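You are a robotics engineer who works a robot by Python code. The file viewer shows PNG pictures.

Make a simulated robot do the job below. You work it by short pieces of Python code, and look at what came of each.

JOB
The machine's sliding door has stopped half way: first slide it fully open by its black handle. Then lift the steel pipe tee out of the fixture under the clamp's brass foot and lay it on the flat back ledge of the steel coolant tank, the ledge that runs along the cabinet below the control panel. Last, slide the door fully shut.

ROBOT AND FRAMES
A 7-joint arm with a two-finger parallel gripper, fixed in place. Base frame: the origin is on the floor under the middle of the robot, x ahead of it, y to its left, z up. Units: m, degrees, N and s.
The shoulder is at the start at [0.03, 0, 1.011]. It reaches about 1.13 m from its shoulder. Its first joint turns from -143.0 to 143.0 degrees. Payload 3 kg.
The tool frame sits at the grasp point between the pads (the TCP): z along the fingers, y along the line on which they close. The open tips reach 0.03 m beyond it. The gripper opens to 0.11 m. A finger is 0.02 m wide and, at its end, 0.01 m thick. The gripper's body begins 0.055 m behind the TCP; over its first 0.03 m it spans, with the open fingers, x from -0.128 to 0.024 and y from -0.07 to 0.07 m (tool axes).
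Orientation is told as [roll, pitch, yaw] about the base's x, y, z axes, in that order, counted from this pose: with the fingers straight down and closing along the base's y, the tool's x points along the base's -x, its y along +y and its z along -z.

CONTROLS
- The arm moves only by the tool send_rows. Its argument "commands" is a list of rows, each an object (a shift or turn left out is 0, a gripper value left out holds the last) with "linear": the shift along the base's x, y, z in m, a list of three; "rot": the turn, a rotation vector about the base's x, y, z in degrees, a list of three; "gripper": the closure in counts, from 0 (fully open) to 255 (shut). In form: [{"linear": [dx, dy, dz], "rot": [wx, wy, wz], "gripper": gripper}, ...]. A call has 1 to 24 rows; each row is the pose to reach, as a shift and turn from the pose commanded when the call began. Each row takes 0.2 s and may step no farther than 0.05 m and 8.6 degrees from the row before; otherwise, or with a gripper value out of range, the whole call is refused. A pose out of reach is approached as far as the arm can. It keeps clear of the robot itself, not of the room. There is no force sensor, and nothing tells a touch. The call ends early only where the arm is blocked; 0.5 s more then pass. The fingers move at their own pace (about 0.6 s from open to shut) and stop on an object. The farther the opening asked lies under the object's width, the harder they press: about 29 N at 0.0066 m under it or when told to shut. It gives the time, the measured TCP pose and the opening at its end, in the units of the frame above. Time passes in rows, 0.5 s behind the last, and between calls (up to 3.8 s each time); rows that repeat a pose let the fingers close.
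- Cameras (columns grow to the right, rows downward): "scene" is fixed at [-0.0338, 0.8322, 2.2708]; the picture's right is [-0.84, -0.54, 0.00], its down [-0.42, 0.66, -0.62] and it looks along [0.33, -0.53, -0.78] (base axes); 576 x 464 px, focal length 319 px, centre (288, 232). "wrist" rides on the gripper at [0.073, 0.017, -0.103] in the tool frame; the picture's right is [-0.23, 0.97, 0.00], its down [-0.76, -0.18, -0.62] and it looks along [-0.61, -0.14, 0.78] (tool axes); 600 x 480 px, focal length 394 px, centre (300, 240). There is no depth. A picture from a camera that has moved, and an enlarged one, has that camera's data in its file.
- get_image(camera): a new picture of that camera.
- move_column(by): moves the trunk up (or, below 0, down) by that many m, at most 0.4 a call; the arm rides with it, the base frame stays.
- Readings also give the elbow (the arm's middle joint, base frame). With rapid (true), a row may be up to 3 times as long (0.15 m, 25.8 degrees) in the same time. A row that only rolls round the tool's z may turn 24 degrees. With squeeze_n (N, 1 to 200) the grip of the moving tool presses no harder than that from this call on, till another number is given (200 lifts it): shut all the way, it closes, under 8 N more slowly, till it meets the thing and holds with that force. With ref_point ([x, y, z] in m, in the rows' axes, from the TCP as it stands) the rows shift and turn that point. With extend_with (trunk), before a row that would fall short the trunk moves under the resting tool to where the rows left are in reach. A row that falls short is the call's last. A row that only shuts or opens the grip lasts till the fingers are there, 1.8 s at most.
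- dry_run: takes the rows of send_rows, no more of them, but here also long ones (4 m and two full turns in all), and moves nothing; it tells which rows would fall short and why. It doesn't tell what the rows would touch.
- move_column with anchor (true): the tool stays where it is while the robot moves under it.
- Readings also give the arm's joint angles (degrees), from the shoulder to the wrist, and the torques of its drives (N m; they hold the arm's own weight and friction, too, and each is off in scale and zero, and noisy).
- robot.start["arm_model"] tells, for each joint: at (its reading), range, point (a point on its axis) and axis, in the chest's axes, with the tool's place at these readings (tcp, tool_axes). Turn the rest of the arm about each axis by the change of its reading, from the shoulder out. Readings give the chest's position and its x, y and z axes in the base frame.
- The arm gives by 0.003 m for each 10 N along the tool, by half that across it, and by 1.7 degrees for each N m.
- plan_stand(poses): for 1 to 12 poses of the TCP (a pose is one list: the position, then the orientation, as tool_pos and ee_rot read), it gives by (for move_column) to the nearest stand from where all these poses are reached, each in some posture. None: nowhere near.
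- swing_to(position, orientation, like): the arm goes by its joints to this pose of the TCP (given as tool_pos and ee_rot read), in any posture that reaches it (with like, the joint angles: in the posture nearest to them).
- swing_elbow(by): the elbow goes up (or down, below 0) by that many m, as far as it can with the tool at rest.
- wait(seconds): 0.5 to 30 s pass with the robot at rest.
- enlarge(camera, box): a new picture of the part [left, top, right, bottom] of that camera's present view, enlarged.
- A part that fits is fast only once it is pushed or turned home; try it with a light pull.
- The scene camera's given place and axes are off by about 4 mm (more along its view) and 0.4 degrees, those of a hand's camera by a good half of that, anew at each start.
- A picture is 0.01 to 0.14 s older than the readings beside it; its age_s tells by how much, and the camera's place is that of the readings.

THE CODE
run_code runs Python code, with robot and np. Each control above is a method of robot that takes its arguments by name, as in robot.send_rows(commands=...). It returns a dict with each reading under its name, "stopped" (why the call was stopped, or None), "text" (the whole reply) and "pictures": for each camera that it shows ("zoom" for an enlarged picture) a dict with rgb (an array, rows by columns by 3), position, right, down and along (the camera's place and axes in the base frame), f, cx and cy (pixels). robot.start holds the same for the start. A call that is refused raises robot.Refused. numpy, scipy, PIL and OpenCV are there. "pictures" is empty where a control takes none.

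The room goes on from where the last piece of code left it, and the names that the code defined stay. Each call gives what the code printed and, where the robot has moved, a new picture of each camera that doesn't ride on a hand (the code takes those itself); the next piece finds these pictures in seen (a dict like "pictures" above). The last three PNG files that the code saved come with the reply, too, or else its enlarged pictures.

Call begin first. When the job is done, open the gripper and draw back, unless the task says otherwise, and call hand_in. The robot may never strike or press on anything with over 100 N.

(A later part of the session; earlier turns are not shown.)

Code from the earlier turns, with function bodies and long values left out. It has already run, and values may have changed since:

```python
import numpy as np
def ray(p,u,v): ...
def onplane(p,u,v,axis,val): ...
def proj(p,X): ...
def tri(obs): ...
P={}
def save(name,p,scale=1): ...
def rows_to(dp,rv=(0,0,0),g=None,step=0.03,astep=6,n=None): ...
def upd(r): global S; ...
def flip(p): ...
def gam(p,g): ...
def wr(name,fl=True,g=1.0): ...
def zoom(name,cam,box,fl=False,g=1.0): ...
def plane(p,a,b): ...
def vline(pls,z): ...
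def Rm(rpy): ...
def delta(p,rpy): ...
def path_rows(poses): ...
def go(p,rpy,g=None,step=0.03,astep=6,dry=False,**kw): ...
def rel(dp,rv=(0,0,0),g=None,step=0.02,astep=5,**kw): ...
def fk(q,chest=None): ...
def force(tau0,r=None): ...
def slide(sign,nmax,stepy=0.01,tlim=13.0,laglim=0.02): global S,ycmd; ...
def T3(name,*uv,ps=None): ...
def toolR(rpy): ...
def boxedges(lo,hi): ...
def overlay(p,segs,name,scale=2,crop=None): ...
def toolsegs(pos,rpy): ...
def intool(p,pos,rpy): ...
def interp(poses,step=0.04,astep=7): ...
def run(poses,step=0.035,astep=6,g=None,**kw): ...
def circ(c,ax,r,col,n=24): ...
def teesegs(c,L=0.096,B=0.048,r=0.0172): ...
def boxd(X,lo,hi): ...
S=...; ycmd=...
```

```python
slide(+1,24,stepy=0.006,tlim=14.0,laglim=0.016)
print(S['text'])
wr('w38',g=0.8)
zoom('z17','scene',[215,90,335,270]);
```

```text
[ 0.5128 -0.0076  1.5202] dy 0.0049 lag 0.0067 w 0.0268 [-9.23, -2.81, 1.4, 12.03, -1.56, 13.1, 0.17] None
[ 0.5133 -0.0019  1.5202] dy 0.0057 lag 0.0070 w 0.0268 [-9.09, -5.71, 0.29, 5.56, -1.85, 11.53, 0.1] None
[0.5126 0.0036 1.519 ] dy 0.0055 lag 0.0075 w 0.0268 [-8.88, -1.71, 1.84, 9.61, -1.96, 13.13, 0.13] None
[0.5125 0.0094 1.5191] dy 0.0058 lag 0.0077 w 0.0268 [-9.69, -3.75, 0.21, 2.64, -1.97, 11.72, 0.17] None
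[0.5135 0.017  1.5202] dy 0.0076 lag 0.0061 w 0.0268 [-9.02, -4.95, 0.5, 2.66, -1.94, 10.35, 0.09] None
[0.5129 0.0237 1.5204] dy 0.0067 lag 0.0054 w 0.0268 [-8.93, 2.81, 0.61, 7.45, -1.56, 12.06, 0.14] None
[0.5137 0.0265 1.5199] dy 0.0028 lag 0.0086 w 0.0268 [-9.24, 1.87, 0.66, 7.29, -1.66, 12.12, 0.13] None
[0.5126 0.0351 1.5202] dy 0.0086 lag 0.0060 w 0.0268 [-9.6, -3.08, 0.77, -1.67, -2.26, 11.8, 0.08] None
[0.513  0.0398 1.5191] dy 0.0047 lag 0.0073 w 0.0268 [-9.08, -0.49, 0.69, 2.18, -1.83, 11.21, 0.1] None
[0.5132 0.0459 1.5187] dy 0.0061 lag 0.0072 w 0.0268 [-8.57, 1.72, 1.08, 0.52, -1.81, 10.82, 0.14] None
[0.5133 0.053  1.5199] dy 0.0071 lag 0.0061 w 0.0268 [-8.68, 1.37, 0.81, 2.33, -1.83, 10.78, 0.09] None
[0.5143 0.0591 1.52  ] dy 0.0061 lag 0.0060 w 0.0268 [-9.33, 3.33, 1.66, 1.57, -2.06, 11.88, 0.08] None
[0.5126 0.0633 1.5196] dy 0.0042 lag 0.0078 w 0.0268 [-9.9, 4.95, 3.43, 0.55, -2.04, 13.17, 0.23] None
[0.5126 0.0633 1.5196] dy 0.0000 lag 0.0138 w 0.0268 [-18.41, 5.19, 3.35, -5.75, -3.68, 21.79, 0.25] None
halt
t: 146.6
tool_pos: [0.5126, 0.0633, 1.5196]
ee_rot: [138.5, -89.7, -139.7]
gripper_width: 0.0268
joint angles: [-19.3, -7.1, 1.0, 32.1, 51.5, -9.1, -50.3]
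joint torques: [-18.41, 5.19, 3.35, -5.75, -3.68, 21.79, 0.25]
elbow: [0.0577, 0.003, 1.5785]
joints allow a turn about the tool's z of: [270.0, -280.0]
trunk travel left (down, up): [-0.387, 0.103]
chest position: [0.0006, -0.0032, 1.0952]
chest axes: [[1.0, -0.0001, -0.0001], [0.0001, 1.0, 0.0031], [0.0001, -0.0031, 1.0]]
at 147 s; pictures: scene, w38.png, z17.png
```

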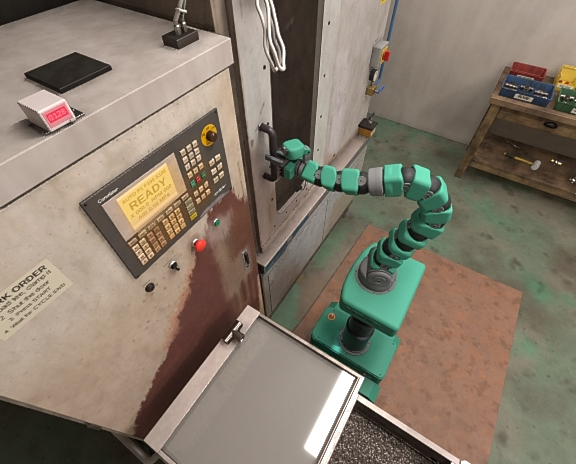

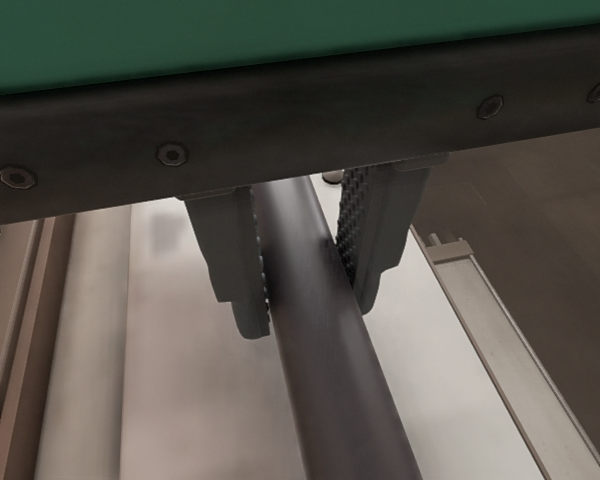

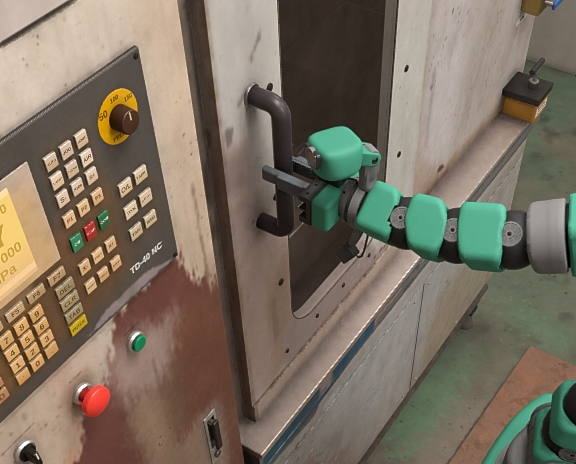

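```python
rel([0,-0.011,0],step=0.004)
upd(robot.send_rows(commands=[{'gripper':70}]*3))
rel([-0.07,0,0],step=0.014)
wr('w39',g=0.8)
print('handle y',onplane(P['w39'],330,470,0,0.516))
run([([0.36,0.02,1.48],[0,-50,0])],g=0)
wr('w40',g=0.8)
zoom('z18','scene',[195,90,355,360]);
```

```text
t 147.5 pos [0.5125 0.0633 1.5196] rot [150.7, -89.9, -151.5] w 0.0268 stop None
  q [-18.5, -7.2, 1.7, 32.1, 50.3, -9.0, -50.3] tau [-4.0, 2.17, 0.74, 3.82, -0.91, 6.85, 0.04] elbow [0.054, -0.0045, 1.5793] trunk [-0.387, 0.103]
t 148.7 pos [0.513  0.0655 1.5189] rot [-63.5, -90.0, 63.5] w 0.0796 stop None
  q [-18.3, -7.3, 2.2, 32.1, 49.2, -8.9, -50.5] tau [-0.02, -6.81, -0.86, -7.22, -0.77, -0.88, 0.01] elbow [0.0578, -0.0076, 1.5771] trunk [-0.387, 0.103]
t 150.2 pos [0.4425 0.0642 1.5187] rot [-154.1, -90.1, 154.3] w 0.0796 stop None
  q [-22.5, -10.8, -4.0, 34.1, 58.0, -7.1, -49.2] tau [0.31, -5.55, 0.12, -7.73, -0.59, -1.33, 0.06] elbow [-0.0207, 0.0061, 1.5683] trunk [-0.387, 0.103]
handle y [0.516  0.0661 1.4689]
t 152.0 pos [0.3596 0.0209 1.4803] rot [-0.5, -50.3, 0.2] w 0.1099 stop None
  q [31.1, -13.0, -14.1, 26.7, 54.3, 24.4, -37.7] tau [0.47, -1.92, 2.72, -6.21, 1.21, -0.74, -0.03] elbow [-0.0166, 0.1508, 1.5709] trunk [-0.387, 0.103]
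at 152 s; pictures: scene, w39.png, w40.png, z18.png
```

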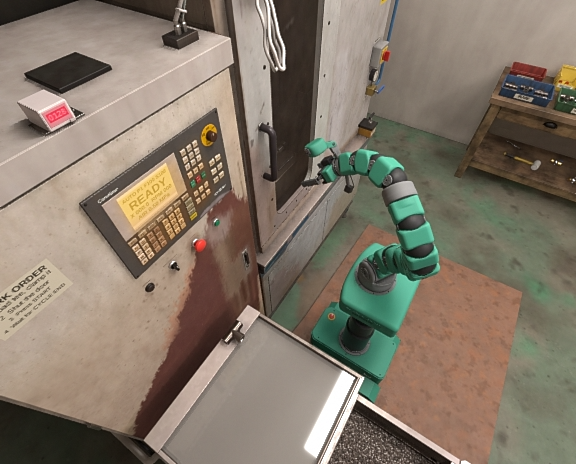

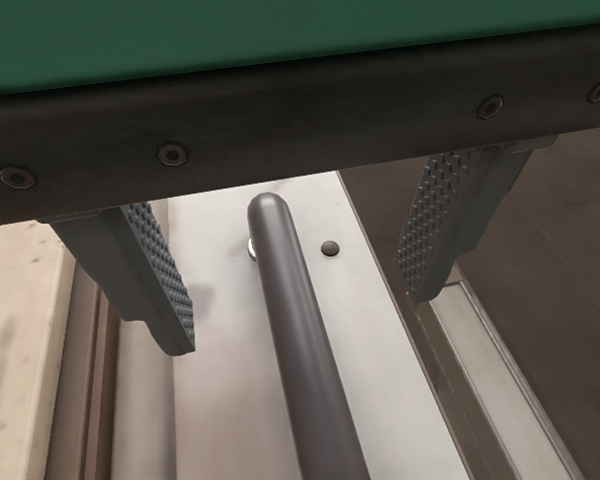

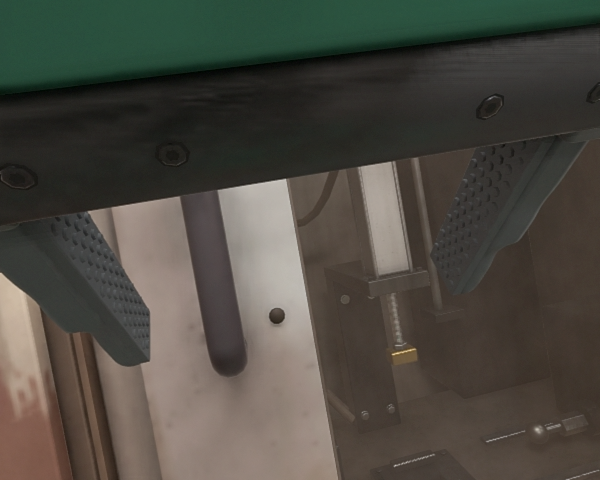

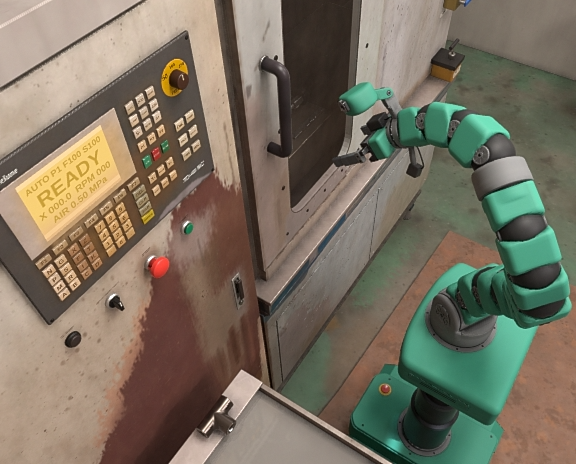

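```python
upd(robot.wait(seconds=3))
zoom('z19','scene',[195,295,275,365])
print('tee picture change',np.abs(P['z19']['rgb'].astype(int)-P['z16']['rgb']).mean())
wr('w41',g=0.8)
print('door picture change',np.abs(P['w41']['rgb'].astype(int)-P['w40']['rgb']).mean())
```

```text
t 155.0 pos [0.3598 0.0214 1.4806] rot [-0.4, -50.3, 0.2] w 0.1099 stop None
  q [31.2, -12.9, -14.0, 26.7, 54.2, 24.4, -37.7] tau [0.01, 0.03, 3.33, -5.59, 1.19, -0.81, 0.05] elbow [-0.0168, 0.154, 1.574] trunk [-0.387, 0.103]
tee picture change 7.414648686941252
door picture change 2.4658449074074076
at 155 s; pictures: scene, z19.png, w41.png
```

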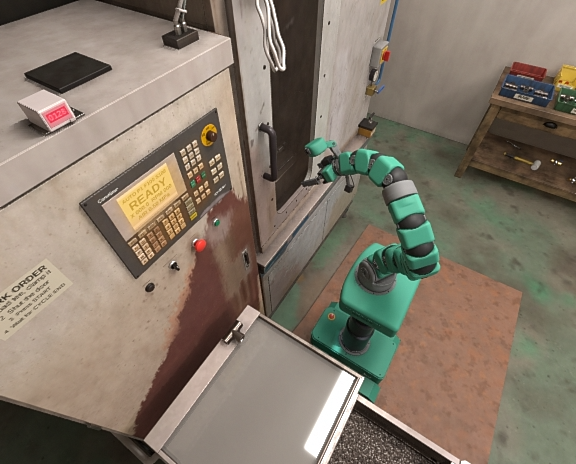

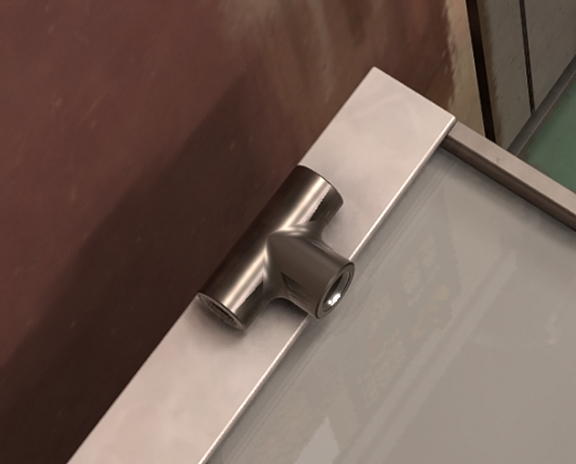

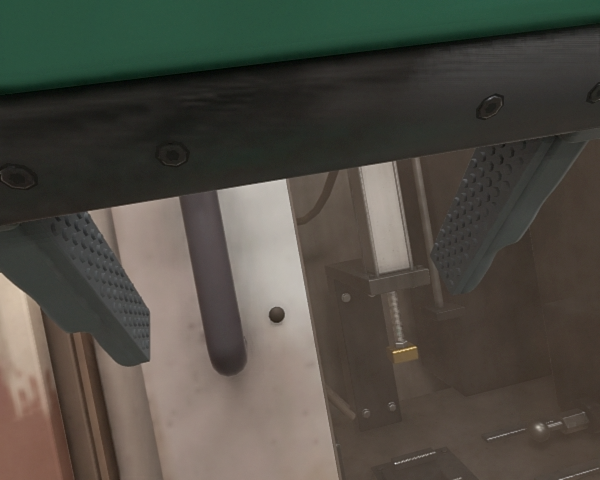

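Request:
hand_in()

```text
Handed in.
```

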